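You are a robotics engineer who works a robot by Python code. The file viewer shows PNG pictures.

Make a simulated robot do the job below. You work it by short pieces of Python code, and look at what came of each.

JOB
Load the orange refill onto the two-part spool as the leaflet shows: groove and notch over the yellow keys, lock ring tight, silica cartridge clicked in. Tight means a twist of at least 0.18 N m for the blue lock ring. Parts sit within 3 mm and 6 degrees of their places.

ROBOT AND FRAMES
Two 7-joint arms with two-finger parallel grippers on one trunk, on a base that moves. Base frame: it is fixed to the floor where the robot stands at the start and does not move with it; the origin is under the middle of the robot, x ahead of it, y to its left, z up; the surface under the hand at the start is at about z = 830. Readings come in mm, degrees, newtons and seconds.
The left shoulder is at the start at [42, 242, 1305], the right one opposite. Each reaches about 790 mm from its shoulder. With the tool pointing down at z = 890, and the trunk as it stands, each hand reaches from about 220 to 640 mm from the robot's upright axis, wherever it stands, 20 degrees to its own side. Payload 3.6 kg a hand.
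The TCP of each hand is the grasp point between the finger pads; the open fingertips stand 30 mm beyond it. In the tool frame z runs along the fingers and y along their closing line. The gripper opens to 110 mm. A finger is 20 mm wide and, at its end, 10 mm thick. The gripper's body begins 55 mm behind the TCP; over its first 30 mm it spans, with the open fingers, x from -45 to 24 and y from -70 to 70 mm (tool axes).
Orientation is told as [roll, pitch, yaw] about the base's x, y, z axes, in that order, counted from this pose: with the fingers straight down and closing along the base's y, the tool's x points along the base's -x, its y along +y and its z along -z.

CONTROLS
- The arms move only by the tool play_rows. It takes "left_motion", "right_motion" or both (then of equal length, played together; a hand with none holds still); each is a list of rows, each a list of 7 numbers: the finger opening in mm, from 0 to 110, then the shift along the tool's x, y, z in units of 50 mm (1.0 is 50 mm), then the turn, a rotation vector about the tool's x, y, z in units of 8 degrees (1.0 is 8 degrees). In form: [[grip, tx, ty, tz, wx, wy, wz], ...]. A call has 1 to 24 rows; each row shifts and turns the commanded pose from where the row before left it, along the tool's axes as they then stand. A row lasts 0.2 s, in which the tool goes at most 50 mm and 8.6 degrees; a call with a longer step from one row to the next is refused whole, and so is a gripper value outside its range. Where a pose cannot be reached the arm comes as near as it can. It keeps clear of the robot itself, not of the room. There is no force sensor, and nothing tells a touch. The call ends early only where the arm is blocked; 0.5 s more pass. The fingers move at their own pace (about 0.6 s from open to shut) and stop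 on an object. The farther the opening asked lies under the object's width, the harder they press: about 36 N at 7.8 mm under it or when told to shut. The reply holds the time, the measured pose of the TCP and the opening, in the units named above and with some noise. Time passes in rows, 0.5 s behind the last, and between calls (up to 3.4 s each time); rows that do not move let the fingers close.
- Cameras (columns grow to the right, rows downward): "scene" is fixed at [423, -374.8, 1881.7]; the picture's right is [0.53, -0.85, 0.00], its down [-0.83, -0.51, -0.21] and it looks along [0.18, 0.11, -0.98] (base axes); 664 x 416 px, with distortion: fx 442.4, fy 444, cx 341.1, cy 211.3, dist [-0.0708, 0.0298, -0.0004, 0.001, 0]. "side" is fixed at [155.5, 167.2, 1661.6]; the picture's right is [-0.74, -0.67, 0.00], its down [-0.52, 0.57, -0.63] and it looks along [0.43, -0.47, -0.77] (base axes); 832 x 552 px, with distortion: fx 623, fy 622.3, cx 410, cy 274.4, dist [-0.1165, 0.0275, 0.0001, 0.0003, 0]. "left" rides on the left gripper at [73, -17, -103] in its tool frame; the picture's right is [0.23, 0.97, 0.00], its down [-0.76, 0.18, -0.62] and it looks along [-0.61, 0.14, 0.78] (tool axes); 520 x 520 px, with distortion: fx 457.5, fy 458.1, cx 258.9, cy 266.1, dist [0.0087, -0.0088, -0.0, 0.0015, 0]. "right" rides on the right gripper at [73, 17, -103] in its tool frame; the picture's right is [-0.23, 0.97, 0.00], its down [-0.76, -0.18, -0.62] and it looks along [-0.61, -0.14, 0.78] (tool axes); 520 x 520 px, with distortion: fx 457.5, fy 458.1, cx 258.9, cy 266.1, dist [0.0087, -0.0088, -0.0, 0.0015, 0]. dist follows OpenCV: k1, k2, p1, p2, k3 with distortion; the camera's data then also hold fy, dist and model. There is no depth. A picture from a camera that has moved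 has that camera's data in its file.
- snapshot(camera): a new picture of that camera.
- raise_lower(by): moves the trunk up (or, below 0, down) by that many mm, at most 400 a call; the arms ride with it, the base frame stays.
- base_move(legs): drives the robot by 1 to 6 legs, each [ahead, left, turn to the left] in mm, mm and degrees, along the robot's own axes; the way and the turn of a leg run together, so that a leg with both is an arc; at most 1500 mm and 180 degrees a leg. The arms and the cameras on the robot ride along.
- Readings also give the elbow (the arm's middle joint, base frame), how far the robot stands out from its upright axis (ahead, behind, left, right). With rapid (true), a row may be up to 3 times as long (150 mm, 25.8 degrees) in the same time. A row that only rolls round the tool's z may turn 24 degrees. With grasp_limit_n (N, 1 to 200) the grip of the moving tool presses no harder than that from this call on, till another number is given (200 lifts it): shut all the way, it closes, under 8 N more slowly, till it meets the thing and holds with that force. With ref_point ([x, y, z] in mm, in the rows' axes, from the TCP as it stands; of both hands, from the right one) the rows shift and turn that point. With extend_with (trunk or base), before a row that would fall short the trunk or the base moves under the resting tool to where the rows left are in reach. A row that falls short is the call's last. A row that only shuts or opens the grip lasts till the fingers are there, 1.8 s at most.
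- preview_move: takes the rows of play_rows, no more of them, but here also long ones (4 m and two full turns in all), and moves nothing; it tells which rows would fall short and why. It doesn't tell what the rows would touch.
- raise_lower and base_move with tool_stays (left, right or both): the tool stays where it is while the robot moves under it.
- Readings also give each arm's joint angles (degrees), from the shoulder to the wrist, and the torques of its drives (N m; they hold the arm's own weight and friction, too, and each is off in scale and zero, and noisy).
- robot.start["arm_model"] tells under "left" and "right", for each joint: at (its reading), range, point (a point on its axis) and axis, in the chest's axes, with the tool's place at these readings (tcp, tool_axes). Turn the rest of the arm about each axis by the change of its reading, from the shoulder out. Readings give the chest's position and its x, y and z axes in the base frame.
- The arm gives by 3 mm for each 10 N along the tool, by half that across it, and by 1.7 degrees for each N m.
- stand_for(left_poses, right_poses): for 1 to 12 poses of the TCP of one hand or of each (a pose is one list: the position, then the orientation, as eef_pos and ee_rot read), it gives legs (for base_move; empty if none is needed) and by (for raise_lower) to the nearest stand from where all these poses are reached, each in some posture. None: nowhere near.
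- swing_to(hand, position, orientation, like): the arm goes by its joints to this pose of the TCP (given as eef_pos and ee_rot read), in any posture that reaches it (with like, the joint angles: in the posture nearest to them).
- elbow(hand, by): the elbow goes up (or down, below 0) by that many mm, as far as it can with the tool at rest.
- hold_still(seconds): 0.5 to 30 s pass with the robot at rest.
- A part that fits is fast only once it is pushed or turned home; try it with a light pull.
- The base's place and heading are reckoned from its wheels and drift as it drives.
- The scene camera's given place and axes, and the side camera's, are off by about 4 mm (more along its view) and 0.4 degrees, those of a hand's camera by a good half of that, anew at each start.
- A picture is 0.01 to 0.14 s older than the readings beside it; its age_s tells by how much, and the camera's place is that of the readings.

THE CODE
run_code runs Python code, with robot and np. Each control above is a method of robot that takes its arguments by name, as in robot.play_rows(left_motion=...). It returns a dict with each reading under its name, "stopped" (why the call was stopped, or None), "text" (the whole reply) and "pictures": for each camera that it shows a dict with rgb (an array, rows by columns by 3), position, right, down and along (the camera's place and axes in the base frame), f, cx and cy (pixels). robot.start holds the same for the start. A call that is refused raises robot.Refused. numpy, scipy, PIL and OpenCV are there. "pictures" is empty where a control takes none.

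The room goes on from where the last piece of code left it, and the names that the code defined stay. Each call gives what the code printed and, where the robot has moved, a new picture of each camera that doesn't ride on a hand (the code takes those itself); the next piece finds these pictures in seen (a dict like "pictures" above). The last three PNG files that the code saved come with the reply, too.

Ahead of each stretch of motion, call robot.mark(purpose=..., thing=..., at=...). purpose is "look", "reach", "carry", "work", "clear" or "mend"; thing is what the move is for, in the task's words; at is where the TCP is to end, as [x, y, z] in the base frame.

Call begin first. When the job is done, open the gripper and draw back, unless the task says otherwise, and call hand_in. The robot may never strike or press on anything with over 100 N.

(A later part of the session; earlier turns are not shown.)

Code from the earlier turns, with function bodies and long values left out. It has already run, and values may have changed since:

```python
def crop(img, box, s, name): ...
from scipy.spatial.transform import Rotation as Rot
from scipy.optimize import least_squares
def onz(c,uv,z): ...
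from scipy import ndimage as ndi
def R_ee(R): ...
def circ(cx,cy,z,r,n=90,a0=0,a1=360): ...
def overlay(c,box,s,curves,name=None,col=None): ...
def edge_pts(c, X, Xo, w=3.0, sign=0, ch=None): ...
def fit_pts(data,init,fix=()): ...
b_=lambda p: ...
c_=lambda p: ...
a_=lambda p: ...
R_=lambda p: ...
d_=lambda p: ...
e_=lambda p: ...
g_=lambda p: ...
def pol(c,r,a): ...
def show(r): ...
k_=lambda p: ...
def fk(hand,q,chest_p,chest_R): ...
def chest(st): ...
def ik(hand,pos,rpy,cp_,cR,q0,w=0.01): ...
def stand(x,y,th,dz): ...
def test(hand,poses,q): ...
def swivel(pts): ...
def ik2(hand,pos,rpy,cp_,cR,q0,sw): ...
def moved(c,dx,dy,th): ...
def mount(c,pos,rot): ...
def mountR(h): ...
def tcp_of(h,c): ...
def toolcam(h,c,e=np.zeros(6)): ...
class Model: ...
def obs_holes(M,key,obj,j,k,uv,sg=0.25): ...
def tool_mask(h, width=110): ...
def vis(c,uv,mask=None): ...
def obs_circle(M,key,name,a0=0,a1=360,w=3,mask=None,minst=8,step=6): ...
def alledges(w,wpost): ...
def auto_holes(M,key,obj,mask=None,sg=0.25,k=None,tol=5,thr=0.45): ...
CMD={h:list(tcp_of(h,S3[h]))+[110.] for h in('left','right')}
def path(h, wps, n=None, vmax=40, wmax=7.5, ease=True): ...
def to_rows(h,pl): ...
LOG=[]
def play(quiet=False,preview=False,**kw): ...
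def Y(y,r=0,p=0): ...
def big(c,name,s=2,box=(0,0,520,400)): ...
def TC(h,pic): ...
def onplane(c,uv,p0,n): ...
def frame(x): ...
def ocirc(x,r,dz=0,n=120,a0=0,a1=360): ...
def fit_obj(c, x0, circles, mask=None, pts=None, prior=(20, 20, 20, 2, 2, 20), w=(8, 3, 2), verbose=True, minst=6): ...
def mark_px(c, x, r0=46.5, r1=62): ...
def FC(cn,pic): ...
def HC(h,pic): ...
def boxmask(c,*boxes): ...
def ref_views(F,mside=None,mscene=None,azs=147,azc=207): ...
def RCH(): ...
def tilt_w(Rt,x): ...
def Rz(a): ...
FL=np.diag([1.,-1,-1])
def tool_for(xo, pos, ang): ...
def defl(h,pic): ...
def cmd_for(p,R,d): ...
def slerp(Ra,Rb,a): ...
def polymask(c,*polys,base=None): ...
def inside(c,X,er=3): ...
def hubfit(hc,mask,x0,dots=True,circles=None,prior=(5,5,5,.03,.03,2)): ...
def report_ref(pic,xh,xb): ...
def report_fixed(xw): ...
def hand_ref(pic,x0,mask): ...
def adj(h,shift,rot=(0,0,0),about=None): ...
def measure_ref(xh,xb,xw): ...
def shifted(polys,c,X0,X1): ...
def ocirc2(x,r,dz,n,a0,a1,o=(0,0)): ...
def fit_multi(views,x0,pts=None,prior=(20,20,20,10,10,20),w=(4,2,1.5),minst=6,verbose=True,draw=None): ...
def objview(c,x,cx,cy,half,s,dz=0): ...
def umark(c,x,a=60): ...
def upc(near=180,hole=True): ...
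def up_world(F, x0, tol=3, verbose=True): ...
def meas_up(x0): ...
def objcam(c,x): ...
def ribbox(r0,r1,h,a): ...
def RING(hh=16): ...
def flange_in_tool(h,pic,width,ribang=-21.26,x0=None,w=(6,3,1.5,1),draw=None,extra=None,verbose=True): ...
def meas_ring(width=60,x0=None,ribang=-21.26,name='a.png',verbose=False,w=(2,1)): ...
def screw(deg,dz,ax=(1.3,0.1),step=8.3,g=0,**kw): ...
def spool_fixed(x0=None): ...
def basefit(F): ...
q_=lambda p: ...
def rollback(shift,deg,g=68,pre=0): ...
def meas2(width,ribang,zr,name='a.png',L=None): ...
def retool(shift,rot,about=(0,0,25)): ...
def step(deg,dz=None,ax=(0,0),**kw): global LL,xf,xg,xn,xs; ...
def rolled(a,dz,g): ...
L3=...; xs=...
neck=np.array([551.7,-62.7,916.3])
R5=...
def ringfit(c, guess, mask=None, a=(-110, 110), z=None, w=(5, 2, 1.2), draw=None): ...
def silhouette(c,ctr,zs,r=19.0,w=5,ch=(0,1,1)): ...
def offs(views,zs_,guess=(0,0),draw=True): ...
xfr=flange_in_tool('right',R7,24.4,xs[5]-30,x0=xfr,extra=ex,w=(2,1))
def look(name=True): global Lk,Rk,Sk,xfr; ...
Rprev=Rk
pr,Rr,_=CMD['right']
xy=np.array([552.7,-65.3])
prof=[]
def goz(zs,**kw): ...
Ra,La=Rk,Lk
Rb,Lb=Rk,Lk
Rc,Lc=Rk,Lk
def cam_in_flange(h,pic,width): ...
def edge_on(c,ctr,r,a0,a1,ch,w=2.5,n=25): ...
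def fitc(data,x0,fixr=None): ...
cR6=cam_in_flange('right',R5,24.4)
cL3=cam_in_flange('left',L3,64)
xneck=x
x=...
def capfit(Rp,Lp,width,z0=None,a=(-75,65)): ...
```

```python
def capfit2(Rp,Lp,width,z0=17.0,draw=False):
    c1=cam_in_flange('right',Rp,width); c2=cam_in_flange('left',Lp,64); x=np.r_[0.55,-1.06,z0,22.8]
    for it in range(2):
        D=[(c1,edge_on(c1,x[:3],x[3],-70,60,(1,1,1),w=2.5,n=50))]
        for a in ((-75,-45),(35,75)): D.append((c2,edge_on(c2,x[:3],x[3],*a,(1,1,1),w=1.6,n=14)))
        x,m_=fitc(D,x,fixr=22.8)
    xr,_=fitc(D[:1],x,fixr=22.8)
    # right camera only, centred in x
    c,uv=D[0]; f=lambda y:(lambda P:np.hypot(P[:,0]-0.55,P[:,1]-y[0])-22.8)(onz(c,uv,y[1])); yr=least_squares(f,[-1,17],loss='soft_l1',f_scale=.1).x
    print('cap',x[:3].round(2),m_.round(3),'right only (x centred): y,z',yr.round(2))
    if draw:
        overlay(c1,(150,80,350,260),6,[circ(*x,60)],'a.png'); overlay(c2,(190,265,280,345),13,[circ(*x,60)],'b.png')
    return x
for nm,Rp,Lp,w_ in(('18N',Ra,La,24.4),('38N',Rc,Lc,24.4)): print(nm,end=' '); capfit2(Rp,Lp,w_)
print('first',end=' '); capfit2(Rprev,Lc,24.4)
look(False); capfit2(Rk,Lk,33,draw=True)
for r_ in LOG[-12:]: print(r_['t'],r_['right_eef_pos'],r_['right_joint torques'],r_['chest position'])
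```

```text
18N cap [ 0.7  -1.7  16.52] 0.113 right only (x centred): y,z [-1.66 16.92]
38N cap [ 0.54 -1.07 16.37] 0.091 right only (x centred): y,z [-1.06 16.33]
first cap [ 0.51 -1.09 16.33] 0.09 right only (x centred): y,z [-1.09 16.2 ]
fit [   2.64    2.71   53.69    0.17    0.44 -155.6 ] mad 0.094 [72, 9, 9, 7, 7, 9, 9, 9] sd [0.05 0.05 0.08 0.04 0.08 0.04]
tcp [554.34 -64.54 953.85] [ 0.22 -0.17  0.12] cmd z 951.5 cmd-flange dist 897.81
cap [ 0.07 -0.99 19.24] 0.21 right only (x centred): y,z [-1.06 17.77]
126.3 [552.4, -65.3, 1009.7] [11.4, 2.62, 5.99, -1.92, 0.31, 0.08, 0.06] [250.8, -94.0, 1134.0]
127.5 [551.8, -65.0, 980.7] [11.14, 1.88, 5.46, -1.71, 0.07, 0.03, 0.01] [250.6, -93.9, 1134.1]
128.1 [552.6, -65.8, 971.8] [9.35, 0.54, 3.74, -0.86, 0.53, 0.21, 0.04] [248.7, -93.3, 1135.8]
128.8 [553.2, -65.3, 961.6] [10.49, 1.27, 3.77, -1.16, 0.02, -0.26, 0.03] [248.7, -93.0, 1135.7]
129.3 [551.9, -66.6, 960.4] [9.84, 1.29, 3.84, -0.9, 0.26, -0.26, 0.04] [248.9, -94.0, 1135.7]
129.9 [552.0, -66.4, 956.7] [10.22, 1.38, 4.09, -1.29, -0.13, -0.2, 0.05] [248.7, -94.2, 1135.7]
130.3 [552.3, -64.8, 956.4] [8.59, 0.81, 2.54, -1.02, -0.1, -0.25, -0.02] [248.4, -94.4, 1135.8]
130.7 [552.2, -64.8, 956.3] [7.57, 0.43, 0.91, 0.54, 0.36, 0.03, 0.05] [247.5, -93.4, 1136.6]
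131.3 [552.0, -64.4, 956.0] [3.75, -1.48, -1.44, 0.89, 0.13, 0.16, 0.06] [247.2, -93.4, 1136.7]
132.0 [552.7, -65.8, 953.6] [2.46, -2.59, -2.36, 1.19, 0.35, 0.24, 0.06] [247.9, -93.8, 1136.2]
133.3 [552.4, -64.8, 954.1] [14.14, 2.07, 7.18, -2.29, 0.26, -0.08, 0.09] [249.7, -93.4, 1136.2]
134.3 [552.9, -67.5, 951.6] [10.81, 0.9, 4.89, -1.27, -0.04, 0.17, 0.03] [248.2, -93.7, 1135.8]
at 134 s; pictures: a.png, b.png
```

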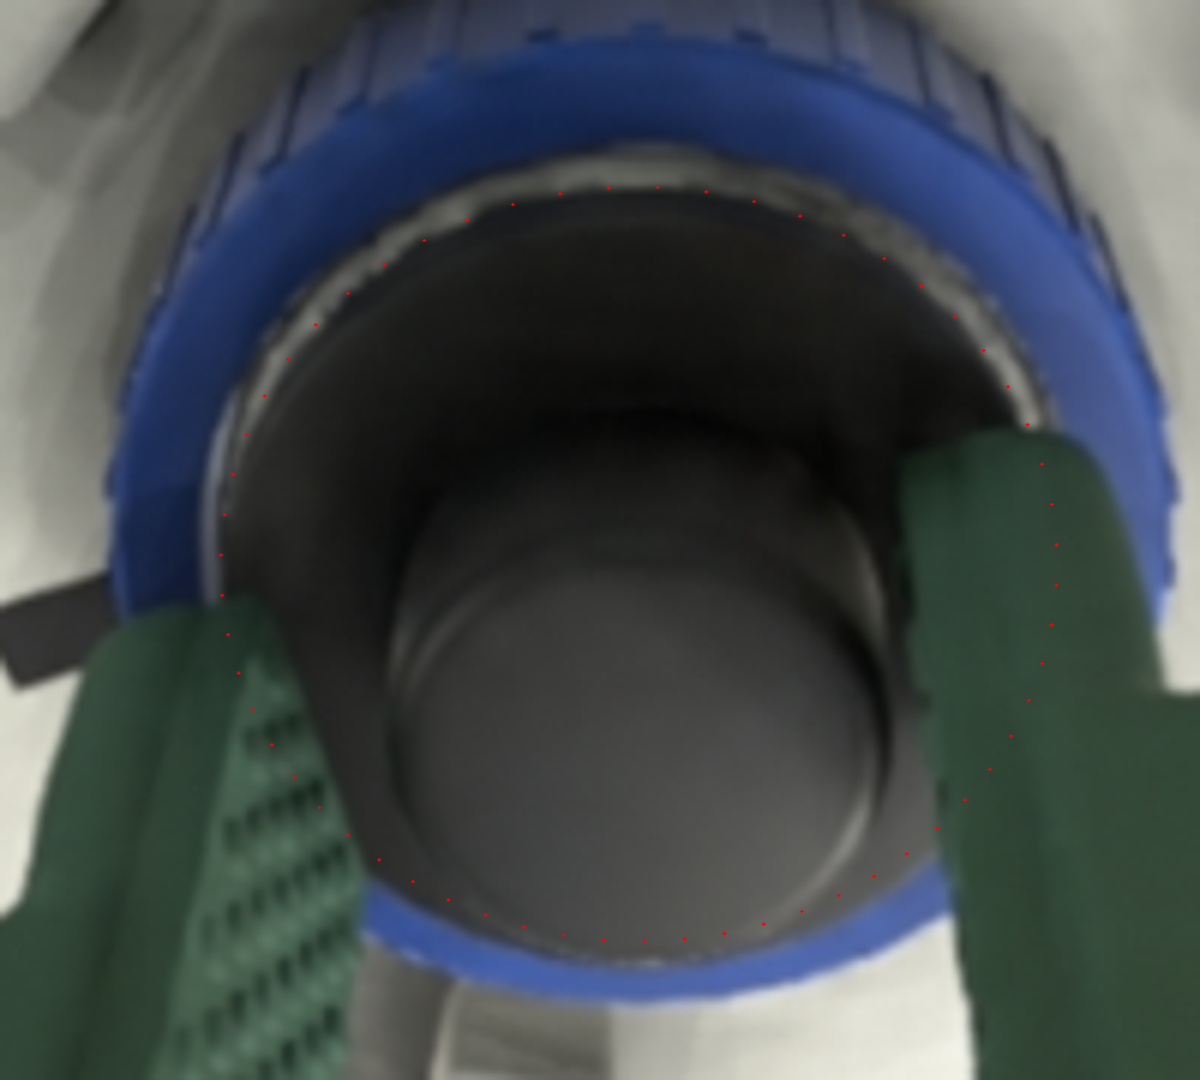

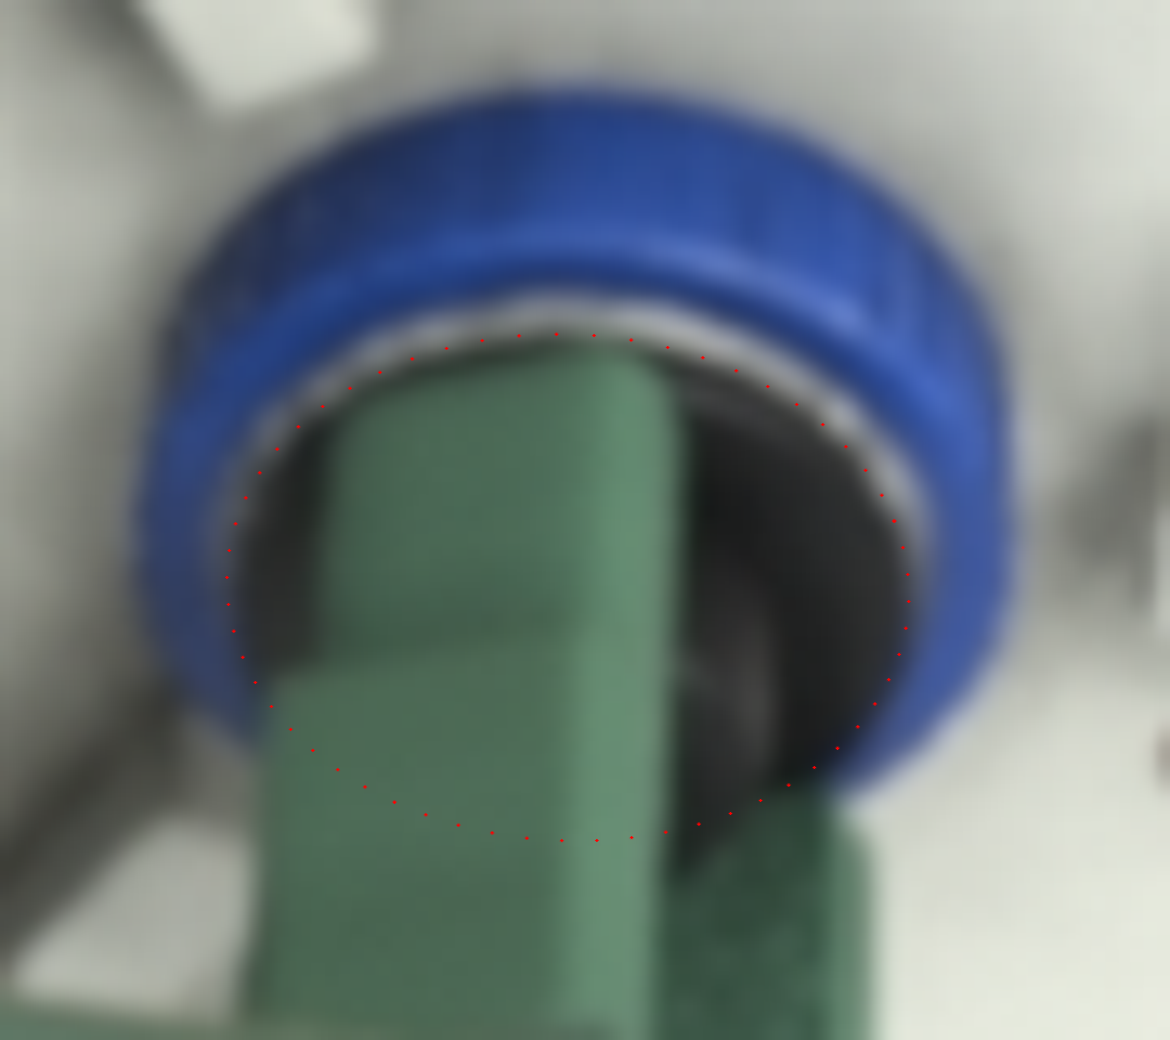

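```python
am=robot.start['arm_model']['right']; print(am.keys() if hasattr(am,'keys') else type(am)); print(am)
r_=LOG[-1]; print([k for k in r_.keys()]); print({k:r_[k] for k in r_ if 'chest' in k})
```

```text
dict_keys(['at', 'range', 'point', 'axis', 'slides', 'tcp', 'tool_axes'])
{'at': [68.32, -23.48, 55.16, 105.62, 34.37, 163.45, 35.81], 'range': [[-66.0, 170.0], [-23.0, 147.0], [-147.0, 147.0], [2.0, 144.0], [-164.0, 164.0], [-164.0, 164.0], [-172.0, 172.0]], 'point': [[19.3, -173.6, 0.2], [19.3, -241.7, 0.2], [99.1, -204.4, -31.4], [300.3, -139.3, -93.4], [352.8, -210.7, -54.9], [404.9, -373.7, 40.4], [408.4, -373.7, -14.5]], 'axis': [[0.0, -1.0, 0.0], [-0.369, 0.0, -0.9294], [0.8524, 0.3985, -0.3384], [-0.0913, -0.524, -0.8468], [0.2662, -0.8323, 0.4863], [0.5369, -0.7023, -0.4674], [0.0628, 0.0, -0.998]], 'slides': [False, False, False, False, False, False, False], 'tcp': [416.9, -373.7, -149.3], 'tool_axes': [[-0.998, 0.0002, -0.0628], [0.0001, 1.0, 0.0], [0.0628, 0.0, -0.998]]}
['stopped', 'text', 't', 'left_eef_pos', 'left_ee_rot', 'left_width', 'left_joint angles', 'left_joint torques', 'left_elbow', 'right_eef_pos', 'right_ee_rot', 'right_width', 'right_joint angles', 'right_joint torques', 'right_elbow', "right joints allow a turn about the tool's z of", 'trunk travel left (down, up)', 'robot x, y, heading', 'stands out', 'chest position', 'chest axes', 'pictures']
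{'chest position': [248.2, -93.7, 1135.8], 'chest axes': [[0.9777, 0.0717, -0.1973], [-0.0732, 0.9973, 0.0], [0.1968, 0.0144, 0.9803]]}
at 134 s; pictures: none, as the robot has not moved
```

```python
def jac(r_):
    q=np.array(r_['right_joint angles']); P=np.array(am['point'],float); A=np.array(am['axis'],float); t=np.array(am['tcp'],float)
    for i in range(7):
        Q=Rot.from_rotvec(A[i]/np.linalg.norm(A[i])*np.radians(q[i]-am['at'][i])).as_matrix()
        P[i+1:]=(P[i+1:]-P[i])@Q.T+P[i]; A[i+1:]=A[i+1:]@Q.T; t=Q@(t-P[i])+P[i]
    C=np.array(r_['chest axes']).T; c=np.array(r_['chest position'])
    P=P@C.T+c; A=A@C.T; t=C@t+c
    return np.array([np.r_[np.cross(A[i],(t-P[i])/1000),A[i]] for i in range(7)]),t
J,t=jac(LOG[-1]); print(t.round(1)); print(J.round(3))
t0=np.array(LOG[-1]['right_joint torques'])
for r_ in LOG:
    if r_['t']>113:
        J,t=jac(r_); dt=np.array(r_['right_joint torques'])-t0
        W=np.linalg.lstsq(np.r_[J,np.c_[np.zeros((3,3)),np.eye(3)*1.0]],np.r_[dt,0,0,0],rcond=None)[0]
        print(r_['t'],'z',r_['right_eef_pos'][2],'F',W[:3].round(1),'M',W[3:].round(2),'chest',r_['chest position'],np.round(r_['chest axes'][0][2],4))
```

```text
[551.6 -66.6 954.1]
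[[ 0.178  0.013  0.286  0.073 -0.997  0.   ]
 [ 0.243 -0.181  0.092  0.373  0.027 -0.927]
 [-0.079  0.263  0.275  0.924 -0.106  0.368]
 [-0.327 -0.118 -0.081 -0.326  0.286  0.901]
 [-0.173 -0.036 -0.001 -0.191  0.914 -0.359]
 [-0.095  0.135  0.     0.709  0.5   -0.496]
 [ 0.    -0.    -0.     0.003  0.003 -1.   ]]
113.6 z 1026.2 F [ 2.5 -1.4  4.6] M [ 0.52  0.63 -0.03] chest [249.5, -93.0, 1134.1] -0.1986
114.5 z 1017.8 F [ 2.  -0.7  4.2] M [ 0.16  0.26 -0.06] chest [249.5, -93.0, 1134.1] -0.1986
115.6 z 1007.5 F [ 0.6 -2.4  5.4] M [-0.1   0.24 -0.02] chest [249.8, -92.8, 1134.0] -0.199
117.4 z 963.8 F [-0.5 -4.6 -2.1] M [-0.13  0.11  0.02] chest [249.4, -92.5, 1134.1] -0.1986
118.5 z 951.6 F [-0.3 -1.5 -9.4] M [-0.11  0.07  0.02] chest [248.9, -92.2, 1135.5] -0.1978
119.1 z 951.5 F [ -4.3  -4.9 -17.7] M [ 0.31 -0.01  0.02] chest [248.5, -92.3, 1135.6] -0.1973
120.1 z 951.7 F [ 1.1 -4.  11.1] M [ 0.06  0.26 -0.01] chest [251.0, -93.5, 1133.9] -0.199
121.8 z 957.3 F [-0.4 -2.7 10.5] M [-0.26 -0.06 -0.04] chest [251.0, -93.7, 1134.1] -0.1989
123.3 z 968.7 F [ 1.9 -2.1 16.3] M [-0.03  0.03 -0.05] chest [250.7, -93.9, 1134.1] -0.1987
125.2 z 1021.8 F [ 1.6 -2.9  7.1] M [ 0.22  0.35 -0.1 ] chest [250.8, -94.0, 1134.0] -0.1987
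126.3 z 1009.7 F [ 0.7 -2.5  4.8] M [ 0.31  0.4  -0.08] chest [250.8, -94.0, 1134.0] -0.1987
127.5 z 980.7 F [ 0.9 -1.2  2.5] M [ 0.16  0.23 -0.02] chest [250.6, -93.9, 1134.1] -0.1985
128.1 z 971.8 F [-0.5 -0.3 -3.8] M [-0.03  0.21 -0.09] chest [248.7, -93.3, 1135.8] -0.1974
128.8 z 961.6 F [ 0.8 -2.2 -1.5] M [-0.06  0.02 -0.01] chest [248.7, -93.0, 1135.7] -0.1976
129.3 z 960.4 F [ 0.2 -2.4 -2.1] M [ 0.03  0.15 -0.02] chest [248.9, -94.0, 1135.7] -0.1978
129.9 z 956.7 F [ 1.1 -1.5 -1.8] M [0.06 0.07 0.01] chest [248.7, -94.2, 1135.7] -0.1976
130.3 z 956.4 F [ 1.5 -1.  -7.7] M [0.02 0.11 0.03] chest [248.4, -94.4, 1135.8] -0.1973
130.7 z 956.3 F [ -1.4  -4.3 -10.6] M [ 0.07  0.   -0.06] chest [247.5, -93.4, 1136.6] -0.1969
131.3 z 956.0 F [ -0.7   0.3 -23.8] M [0.02 0.03 0.01] chest [247.2, -93.4, 1136.7] -0.1966
132.0 z 953.6 F [ -1.3   2.1 -28.3] M [-0.16  0.01  0.02] chest [247.9, -93.8, 1136.2] -0.1964
133.3 z 954.1 F [ 0.4 -1.2 11. ] M [-0.2   0.03 -0.09] chest [249.7, -93.4, 1136.2] -0.1986
134.3 z 951.6 F [0. 0. 0.] M [0. 0. 0.] chest [248.2, -93.7, 1135.8] -0.1973
at 134 s; pictures: none, as the robot has not moved
```

```python
def force(r_):
    J,t=jac(r_); dt=np.array(r_['right_joint torques'])-t0
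    return np.linalg.lstsq(np.r_[J,np.c_[np.zeros((3,3)),np.eye(3)]],np.r_[dt,0,0,0],rcond=None)[0][:3].round(1)
xy=np.array([552.2,-63.9])
robot.mark(purpose='work',thing='silica cartridge',at=[552.2,-63.9,952.0])
r=play(right=[(np.r_[xy,951.5],Rr,30),(np.r_[xy,951.5],Rr,0),(np.r_[xy,951],Rr,0),(np.r_[xy,948],Rr,0),(np.r_[xy,943],Rr,0),(np.r_[xy,938],Rr,0)],quiet=True)
look(False); capfit2(Rk,Lk,24.5); print('F',force(r),'w',r['right_width'])
if not r['stopped'] and force(r)[2]>-40:
    r=goz((935,932.5)); capfit2(Rk,Lk,24.5); print('F',force(r))
crop(Rk['rgb'],(150,40,350,260),5,'a.png'); crop(Lk['rgb'],(190,255,280,345),11,'b.png')
```

```text
fit [   2.28    0.74   52.41    0.1     0.6  -155.52] mad 0.119 [71, 9, 9, 6, 9, 9, 9, 9] sd [0.05 0.05 0.08 0.04 0.08 0.04]
tcp [553.18 -63.74 952.74] [ 0.11 -0.29  0.21] cmd z 938.0 cmd-flange dist 885.59
cap [-0.04 -0.9  17.74] 0.196 right only (x centred): y,z [-1.   15.98]
F [ -0.8   6.4 -37.7] w 24.7
STOPPED stopped in row 2 (right hand): the arm was blocked; the commanded pose is now the measured one t: 136.8
left_eef_pos: [629.6, 124.5, 1103.7]
left_ee_rot: [0.0, 0.0, -120.1]
left_width: 64.2
left_joint angles: [128.1, 42.6, -94.1, 105.0, 154.8, -122.0, -18.9]
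left_joint torques: [13.81, 0.66, 9.32, -1.21, -0.06, 0.24, -0.19]
left_elbow: [458.8, 355.7, 1240.6]
right_eef_pos: [554.1, -64.4, 950.8]
right_ee_rot: [-0.1, 0.2, 0.2]
right_width: 24.7
right_joint angles: [123.5, 9.4, -108.4, 113.2, 128.9, -81.5, 124.6]
right_joint torques: [11.61, 1.96, 5.63, -2.44, -0.37, 0.32, -0.02]
right_elbow: [582.8, -333.8, 1241.1]
right joints allow a turn about the tool's z of: [90.0, -340.0]
trunk travel left (down, up): [-249.0, 514.0]
robot x, y, heading: [182.2, -98.6, 4.3]
stands out: [526.0, 315.0, 497.0, 332.0]
chest position: [249.2, -94.5, 1135.3]
chest axes: [[0.9775, 0.072, -0.1984], [-0.0734, 0.9973, 0.0001], [0.1979, 0.0145, 0.9801]]
stopped in row 2 (right hand): the arm was blocked; the commanded pose is now the measured one
fit [   2.64    0.56   52.59   -0.22    0.02 -155.58] mad 0.129 [71, 9, 9, 6, 9, 9, 9, 9] sd [0.05 0.06 0.08 0.04 0.09 0.04]
tcp [553.46 -63.23 952.13] [-0.08  0.15  0.09] cmd z 932.5 cmd-flange dist 879.91
   w 24.7 tau [11.61, 1.96, 5.63, -2.44, -0.37, 0.32, -0.02] 136.8
cap [ 0.87 -0.86 16.22] 0.169 right only (x centred): y,z [-0.78 17.19]
F [2.7 0.5 2.2]
at 137 s; pictures: scene, side, a.png, b.png
```

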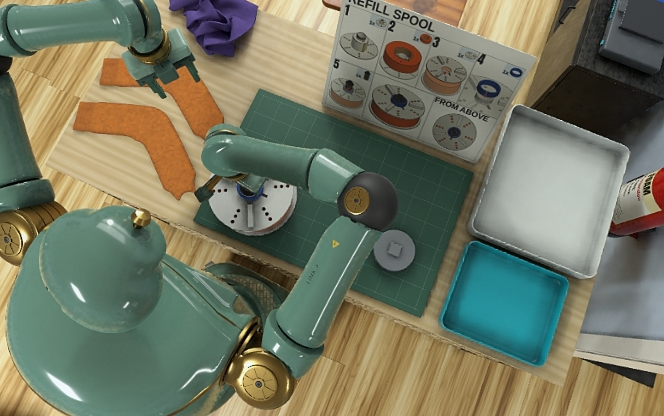

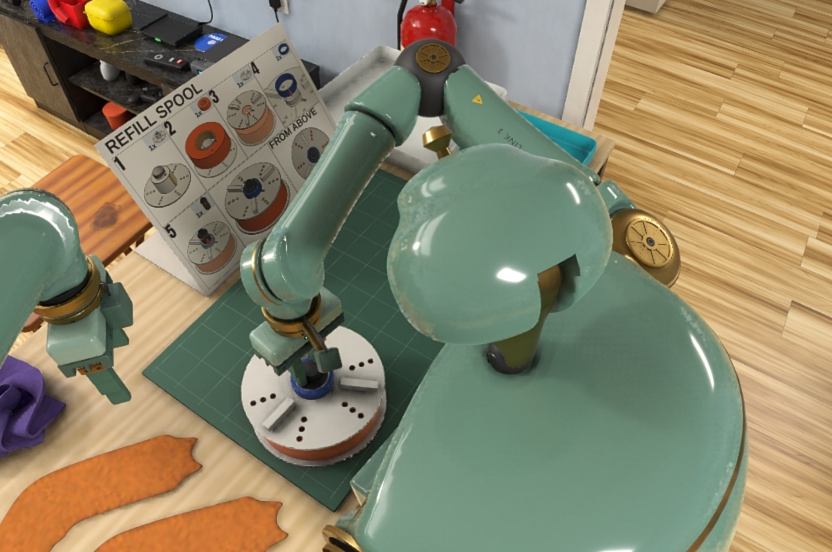

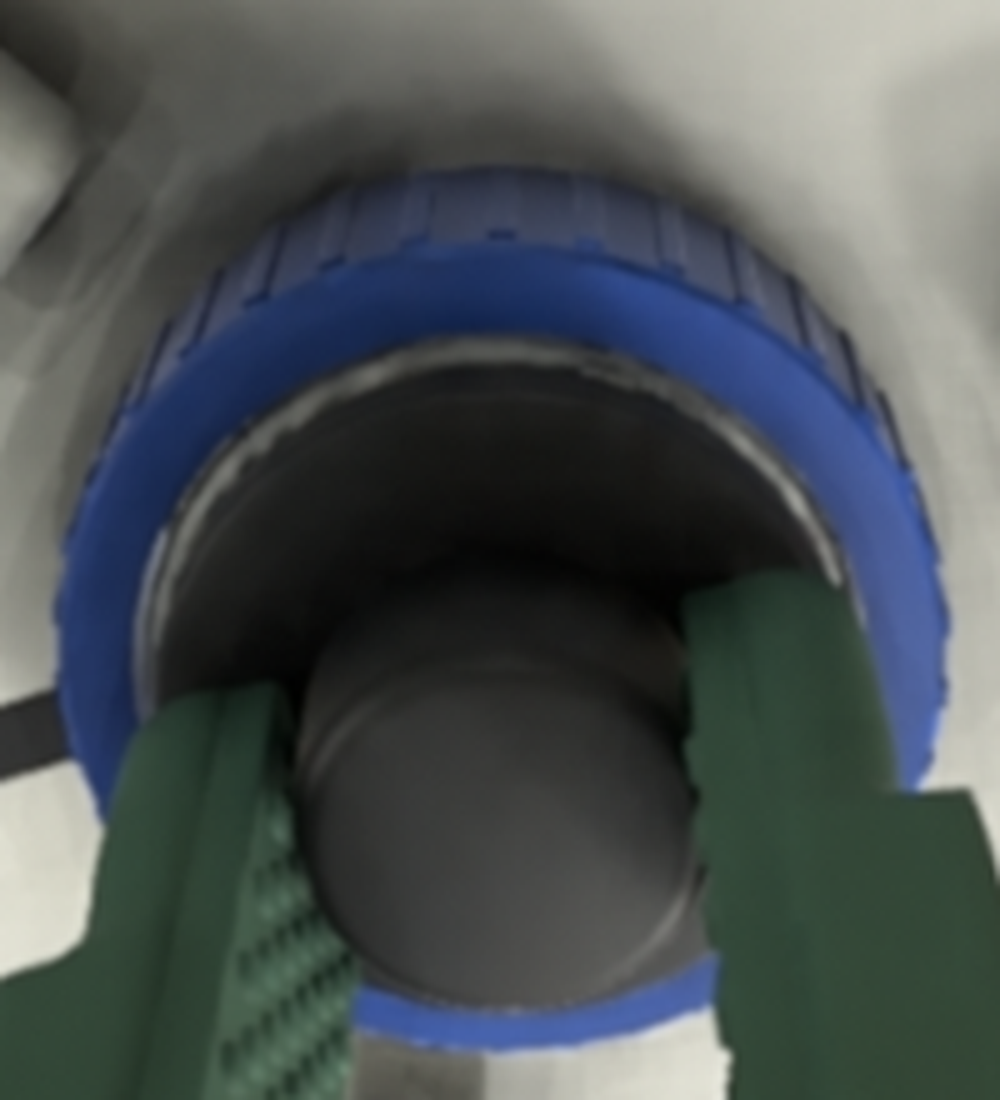

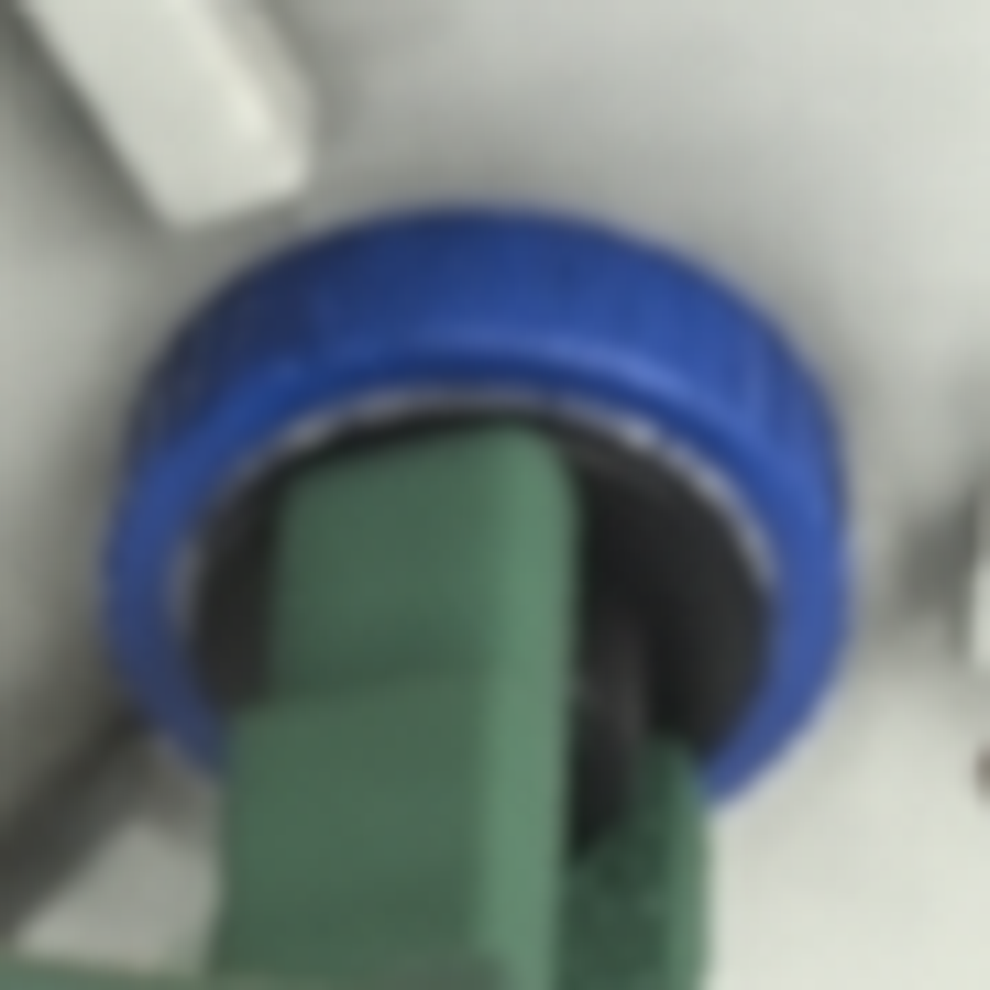

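```python
p_,R_=tcp_of('right',Rk); CMD['right']=[np.array([553.3,-63.8,952.3]),Y(0.1),0]; Rr=CMD['right'][1]; xy=CMD['right'][0][:2].copy()
d0=xfr[2]; z=952.3
for dz in (2.0,1.0,0.8,0.8,0.8):
    z+=dz; r=goz((z,)); F=force(r); xs2=spool_fixed(xs)
    print('  ==> up',round(z-952.3,1),'slide',round(xfr[2]-d0,2),'F',F,'chest',r['chest position'])
    if xfr[2]-d0>0.45 or F[2]>13.5 or xs2[2]>900.5: break
crop(Rk['rgb'],(150,40,350,260),5,'a.png'); crop(Lk['rgb'],(190,255,280,345),11,'b.png')
```

```text
fit [   2.5     0.63   52.49   -0.08    0.26 -155.59] mad 0.123 [71, 9, 9, 6, 9, 9, 9, 9] sd [0.05 0.06 0.08 0.04 0.09 0.04]
tcp [555.05 -63.42 952.12] [-0.05 -0.01  0.13] cmd z 954.3 cmd-flange dist 901.81
   w 24.4 tau [14.19, 2.34, 7.28, -3.36, -0.5, 0.02, 0.0] 137.2
upper flange [550.8  -61.69 899.97   0.05   0.04   5.73] 23 mad 0.043 notch -84.27
  ==> up 2.0 slide -0.09 F [3.5 1.1 9.4] chest [249.0, -94.5, 1135.7]
fit [   2.51    0.61   52.52   -0.1     0.23 -155.59] mad 0.113 [71, 9, 9, 6, 9, 9, 9, 9] sd [0.05 0.06 0.08 0.04 0.09 0.04]
tcp [555.16 -63.29 952.19] [-0.14  0.04  0.13] cmd z 955.3 cmd-flange dist 902.78
   w 24.4 tau [14.58, 1.95, 7.75, -3.3, -0.21, 0.28, 0.0] 137.7
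upper flange [550.81 -61.69 899.96   0.04   0.01   5.73] 23 mad 0.035 notch -84.27
  ==> up 3.0 slide -0.06 F [ 2.4  2.  10.8] chest [249.3, -94.8, 1135.8]
fit [   2.53    0.58   52.54   -0.18    0.23 -155.59] mad 0.121 [71, 9, 9, 6, 9, 9, 9, 9] sd [0.05 0.05 0.08 0.04 0.09 0.04]
tcp [555.27 -63.27 952.22] [-0.13  0.1   0.13] cmd z 956.1 cmd-flange dist 903.56
   w 24.4 tau [15.37, 4.09, 8.75, -3.31, -0.49, -0.1, -0.01] 137.9
upper flange [550.83 -61.7  899.93   0.04   0.01   5.72] 23 mad 0.038 notch -84.28
  ==> up 3.8 slide -0.05 F [ 3.2 -2.6 15.7] chest [249.2, -94.6, 1135.8]
at 138 s; pictures: scene, side, a.png, b.png
```

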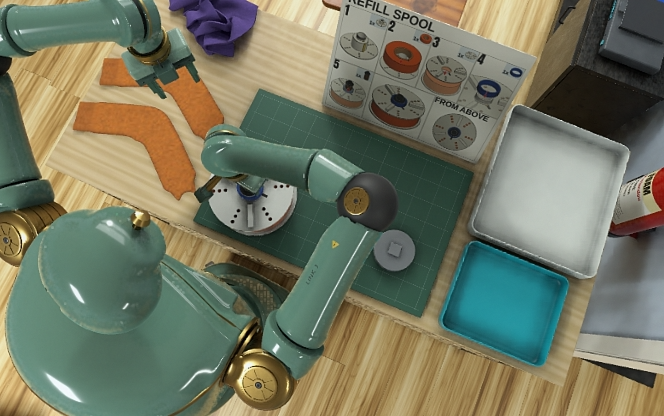

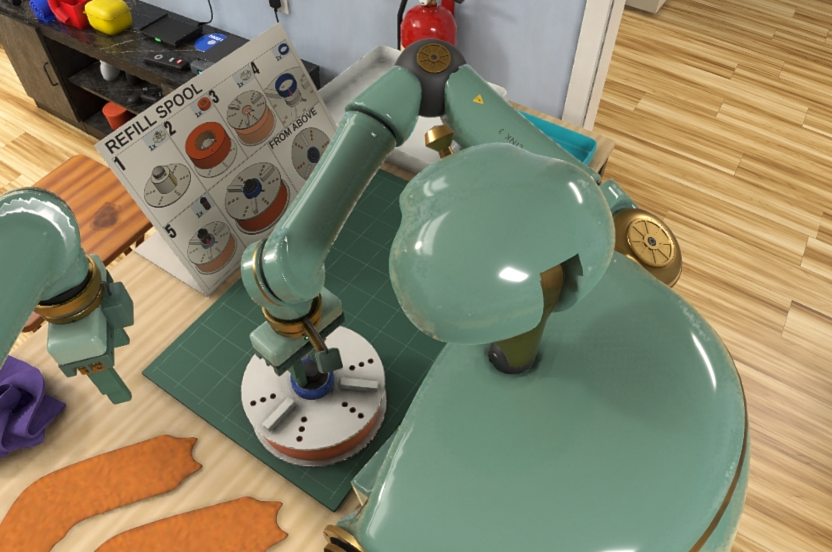

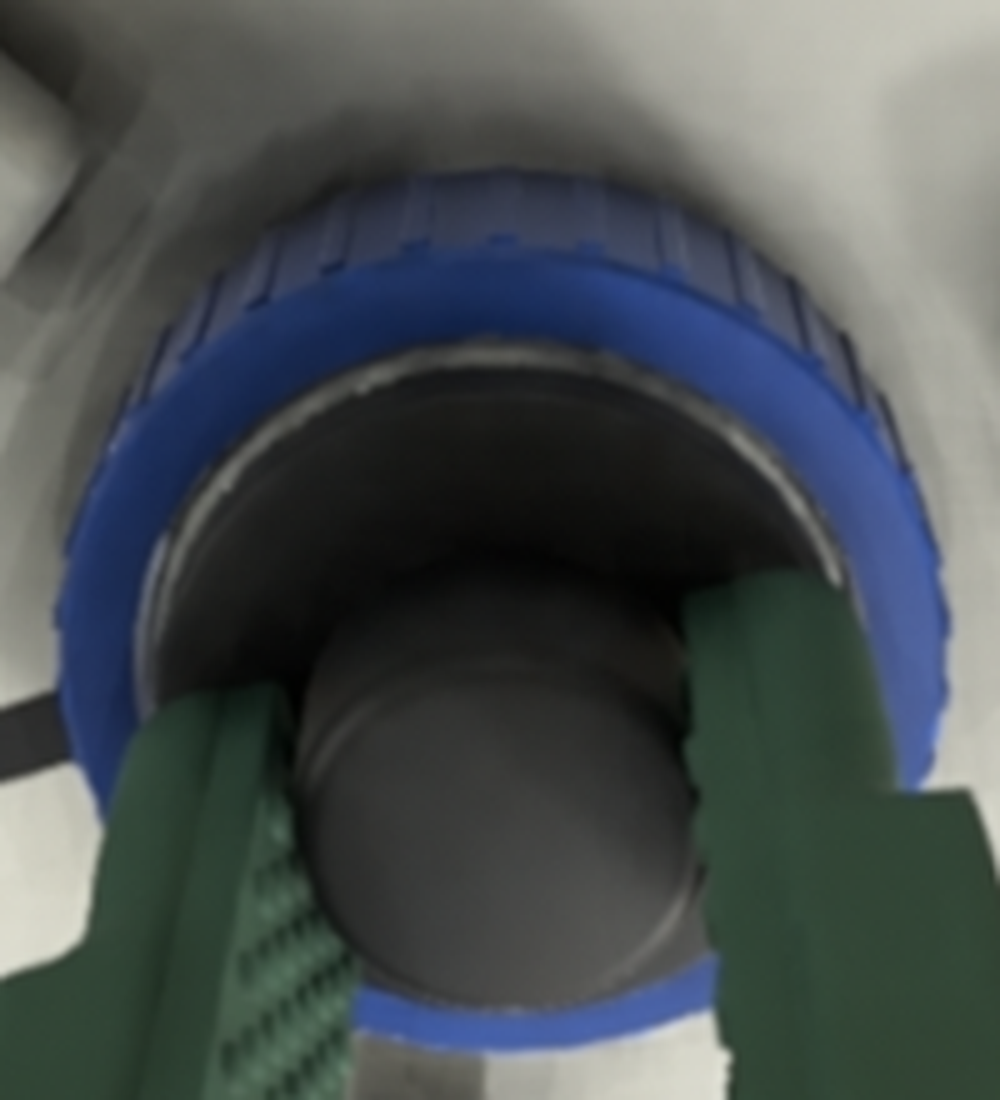

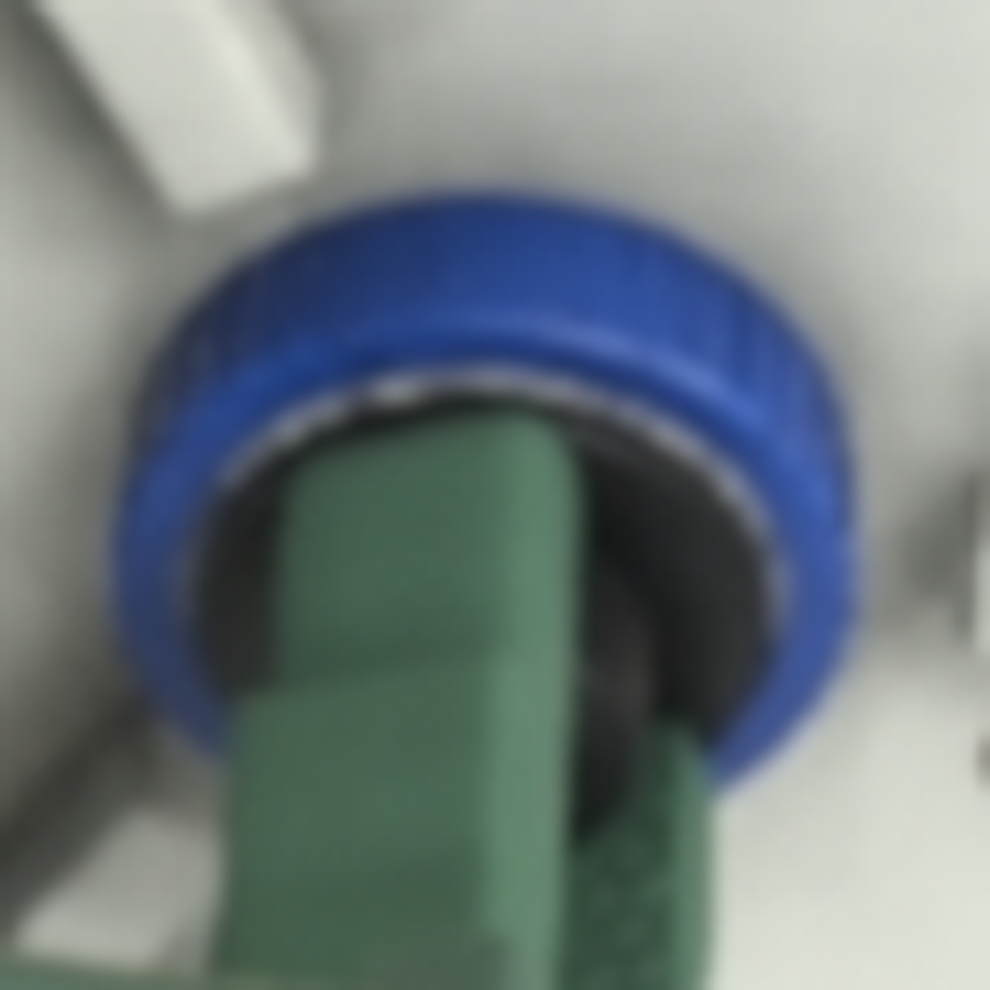

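```python
for dz in (0.8,0.8):
    z+=dz; r=goz((z,)); F=force(r); xs2=spool_fixed(xs)
    print('  ==> up',round(z-952.3,1),'slide',round(xfr[2]-d0,2),'F',F,'chest',r['chest position'])
    if xfr[2]-d0>0.3 or xs2[2]>900.25 or max(abs(xs2[3:5]))>0.2: break
crop(Rk['rgb'],(150,40,350,260),5,'a.png'); crop(Lk['rgb'],(190,255,280,345),11,'b.png')
```

```text
fit [   2.52    0.69   53.47    0.01    0.24 -155.59] mad 0.118 [73, 9, 9, 6, 9, 9, 9, 9] sd [0.05 0.05 0.08 0.04 0.09 0.04]
tcp [554.82 -65.35 953.46] [ 0.13 -0.    0.08] cmd z 956.9 cmd-flange dist 903.43
   w 24.4 tau [15.54, 3.33, 8.23, -3.54, -0.31, -0.09, -0.03] 138.4
upper flange [550.82 -61.68 899.96   0.05   0.03   5.73] 23 mad 0.046 notch -84.27
  ==> up 4.6 slide 0.88 F [ 3.4 -1.1 14.7] chest [249.7, -93.6, 1134.2]
at 138 s; pictures: scene, side, a.png, b.png
```

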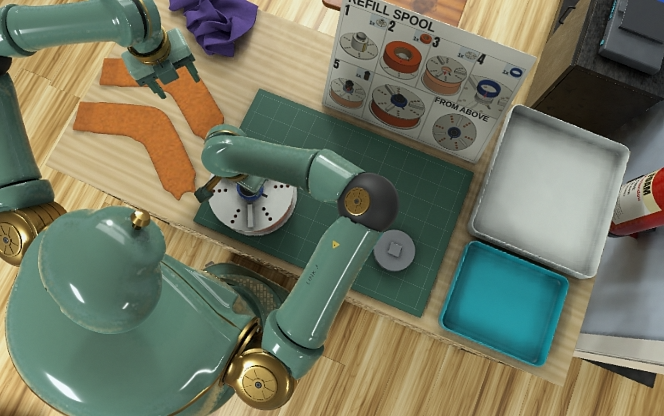

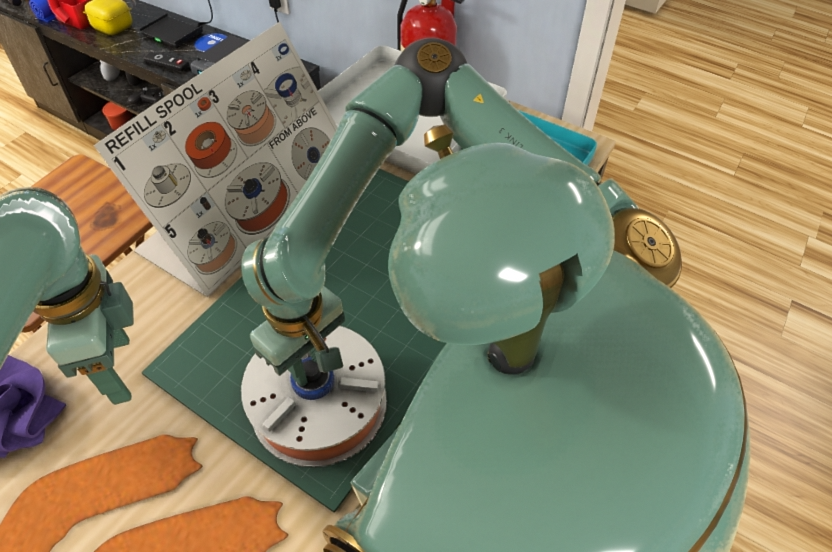

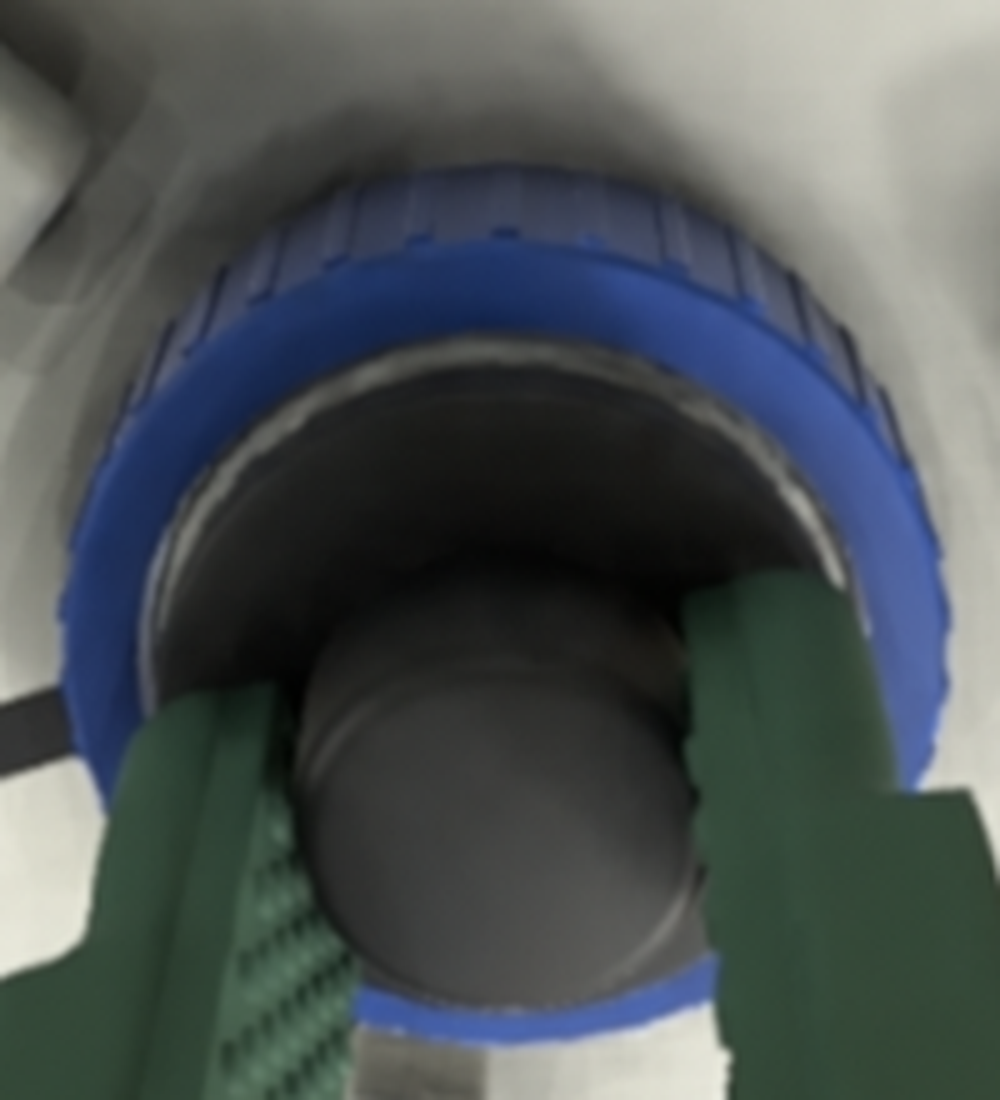

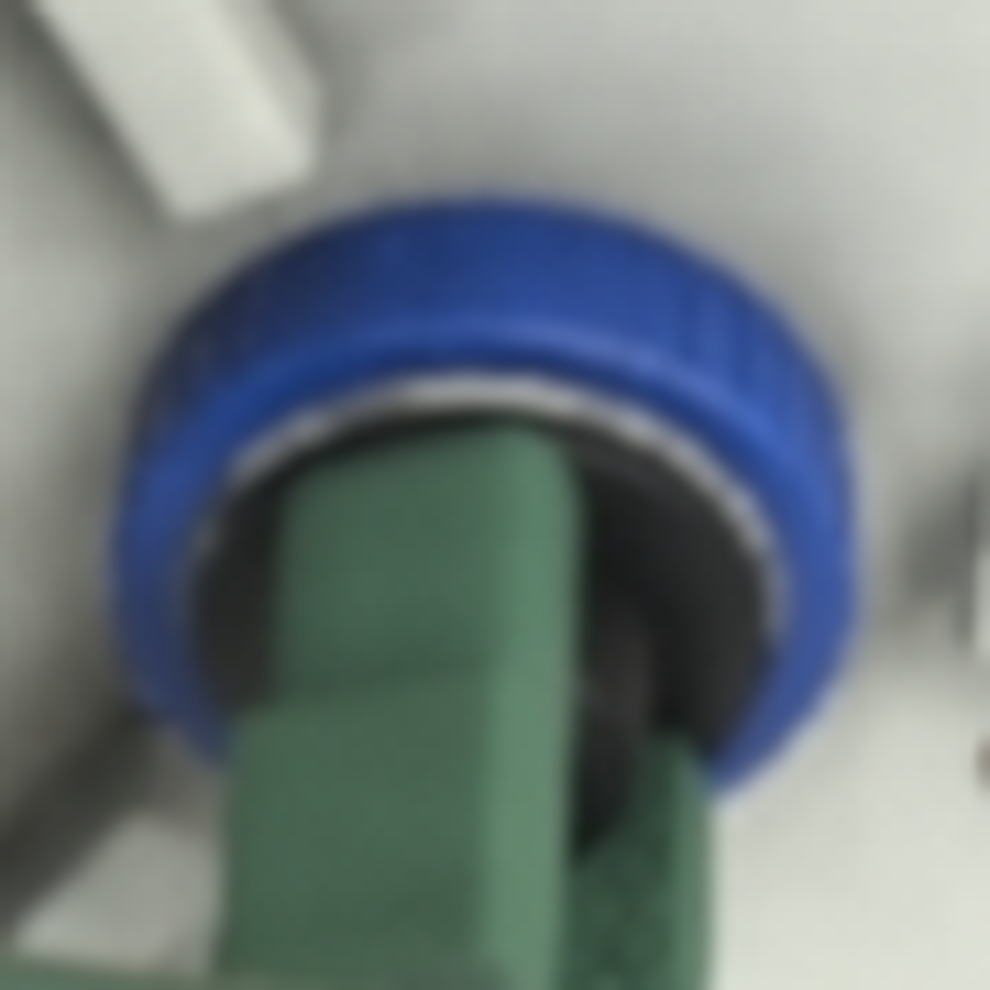

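```python
xy=xy+[-0.5,-0.2]
robot.mark(purpose='work',thing='silica cartridge',at=[float(xy[0]),float(xy[1]),952.0])
r=goz((952,946,941.5)); print('F',force(r),'slide',round(xfr[2]-d0,2)); capfit2(Rk,Lk,24.5)
crop(Rk['rgb'],(150,40,350,260),5,'a.png'); crop(Lk['rgb'],(190,255,280,345),11,'b.png')
```

```text
fit [   2.37    0.69   52.4     0.01    0.52 -155.61] mad 0.104 [71, 9, 9, 6, 9, 9, 9, 9] sd [0.05 0.05 0.08 0.04 0.08 0.04]
tcp [554.56 -63.9  952.58] [-0.01 -0.21 -0.06] cmd z 941.5 cmd-flange dist 889.1
   w 24.4 tau [4.54, -1.27, -0.26, -0.39, -0.81, 0.73, 0.09] 139.3
F [  1.9   3.9 -23. ] slide -0.18
cap [-0.01 -0.78 17.97] 0.198 right only (x centred): y,z [-0.91 16.31]
at 139 s; pictures: scene, side, a.png, b.png
```

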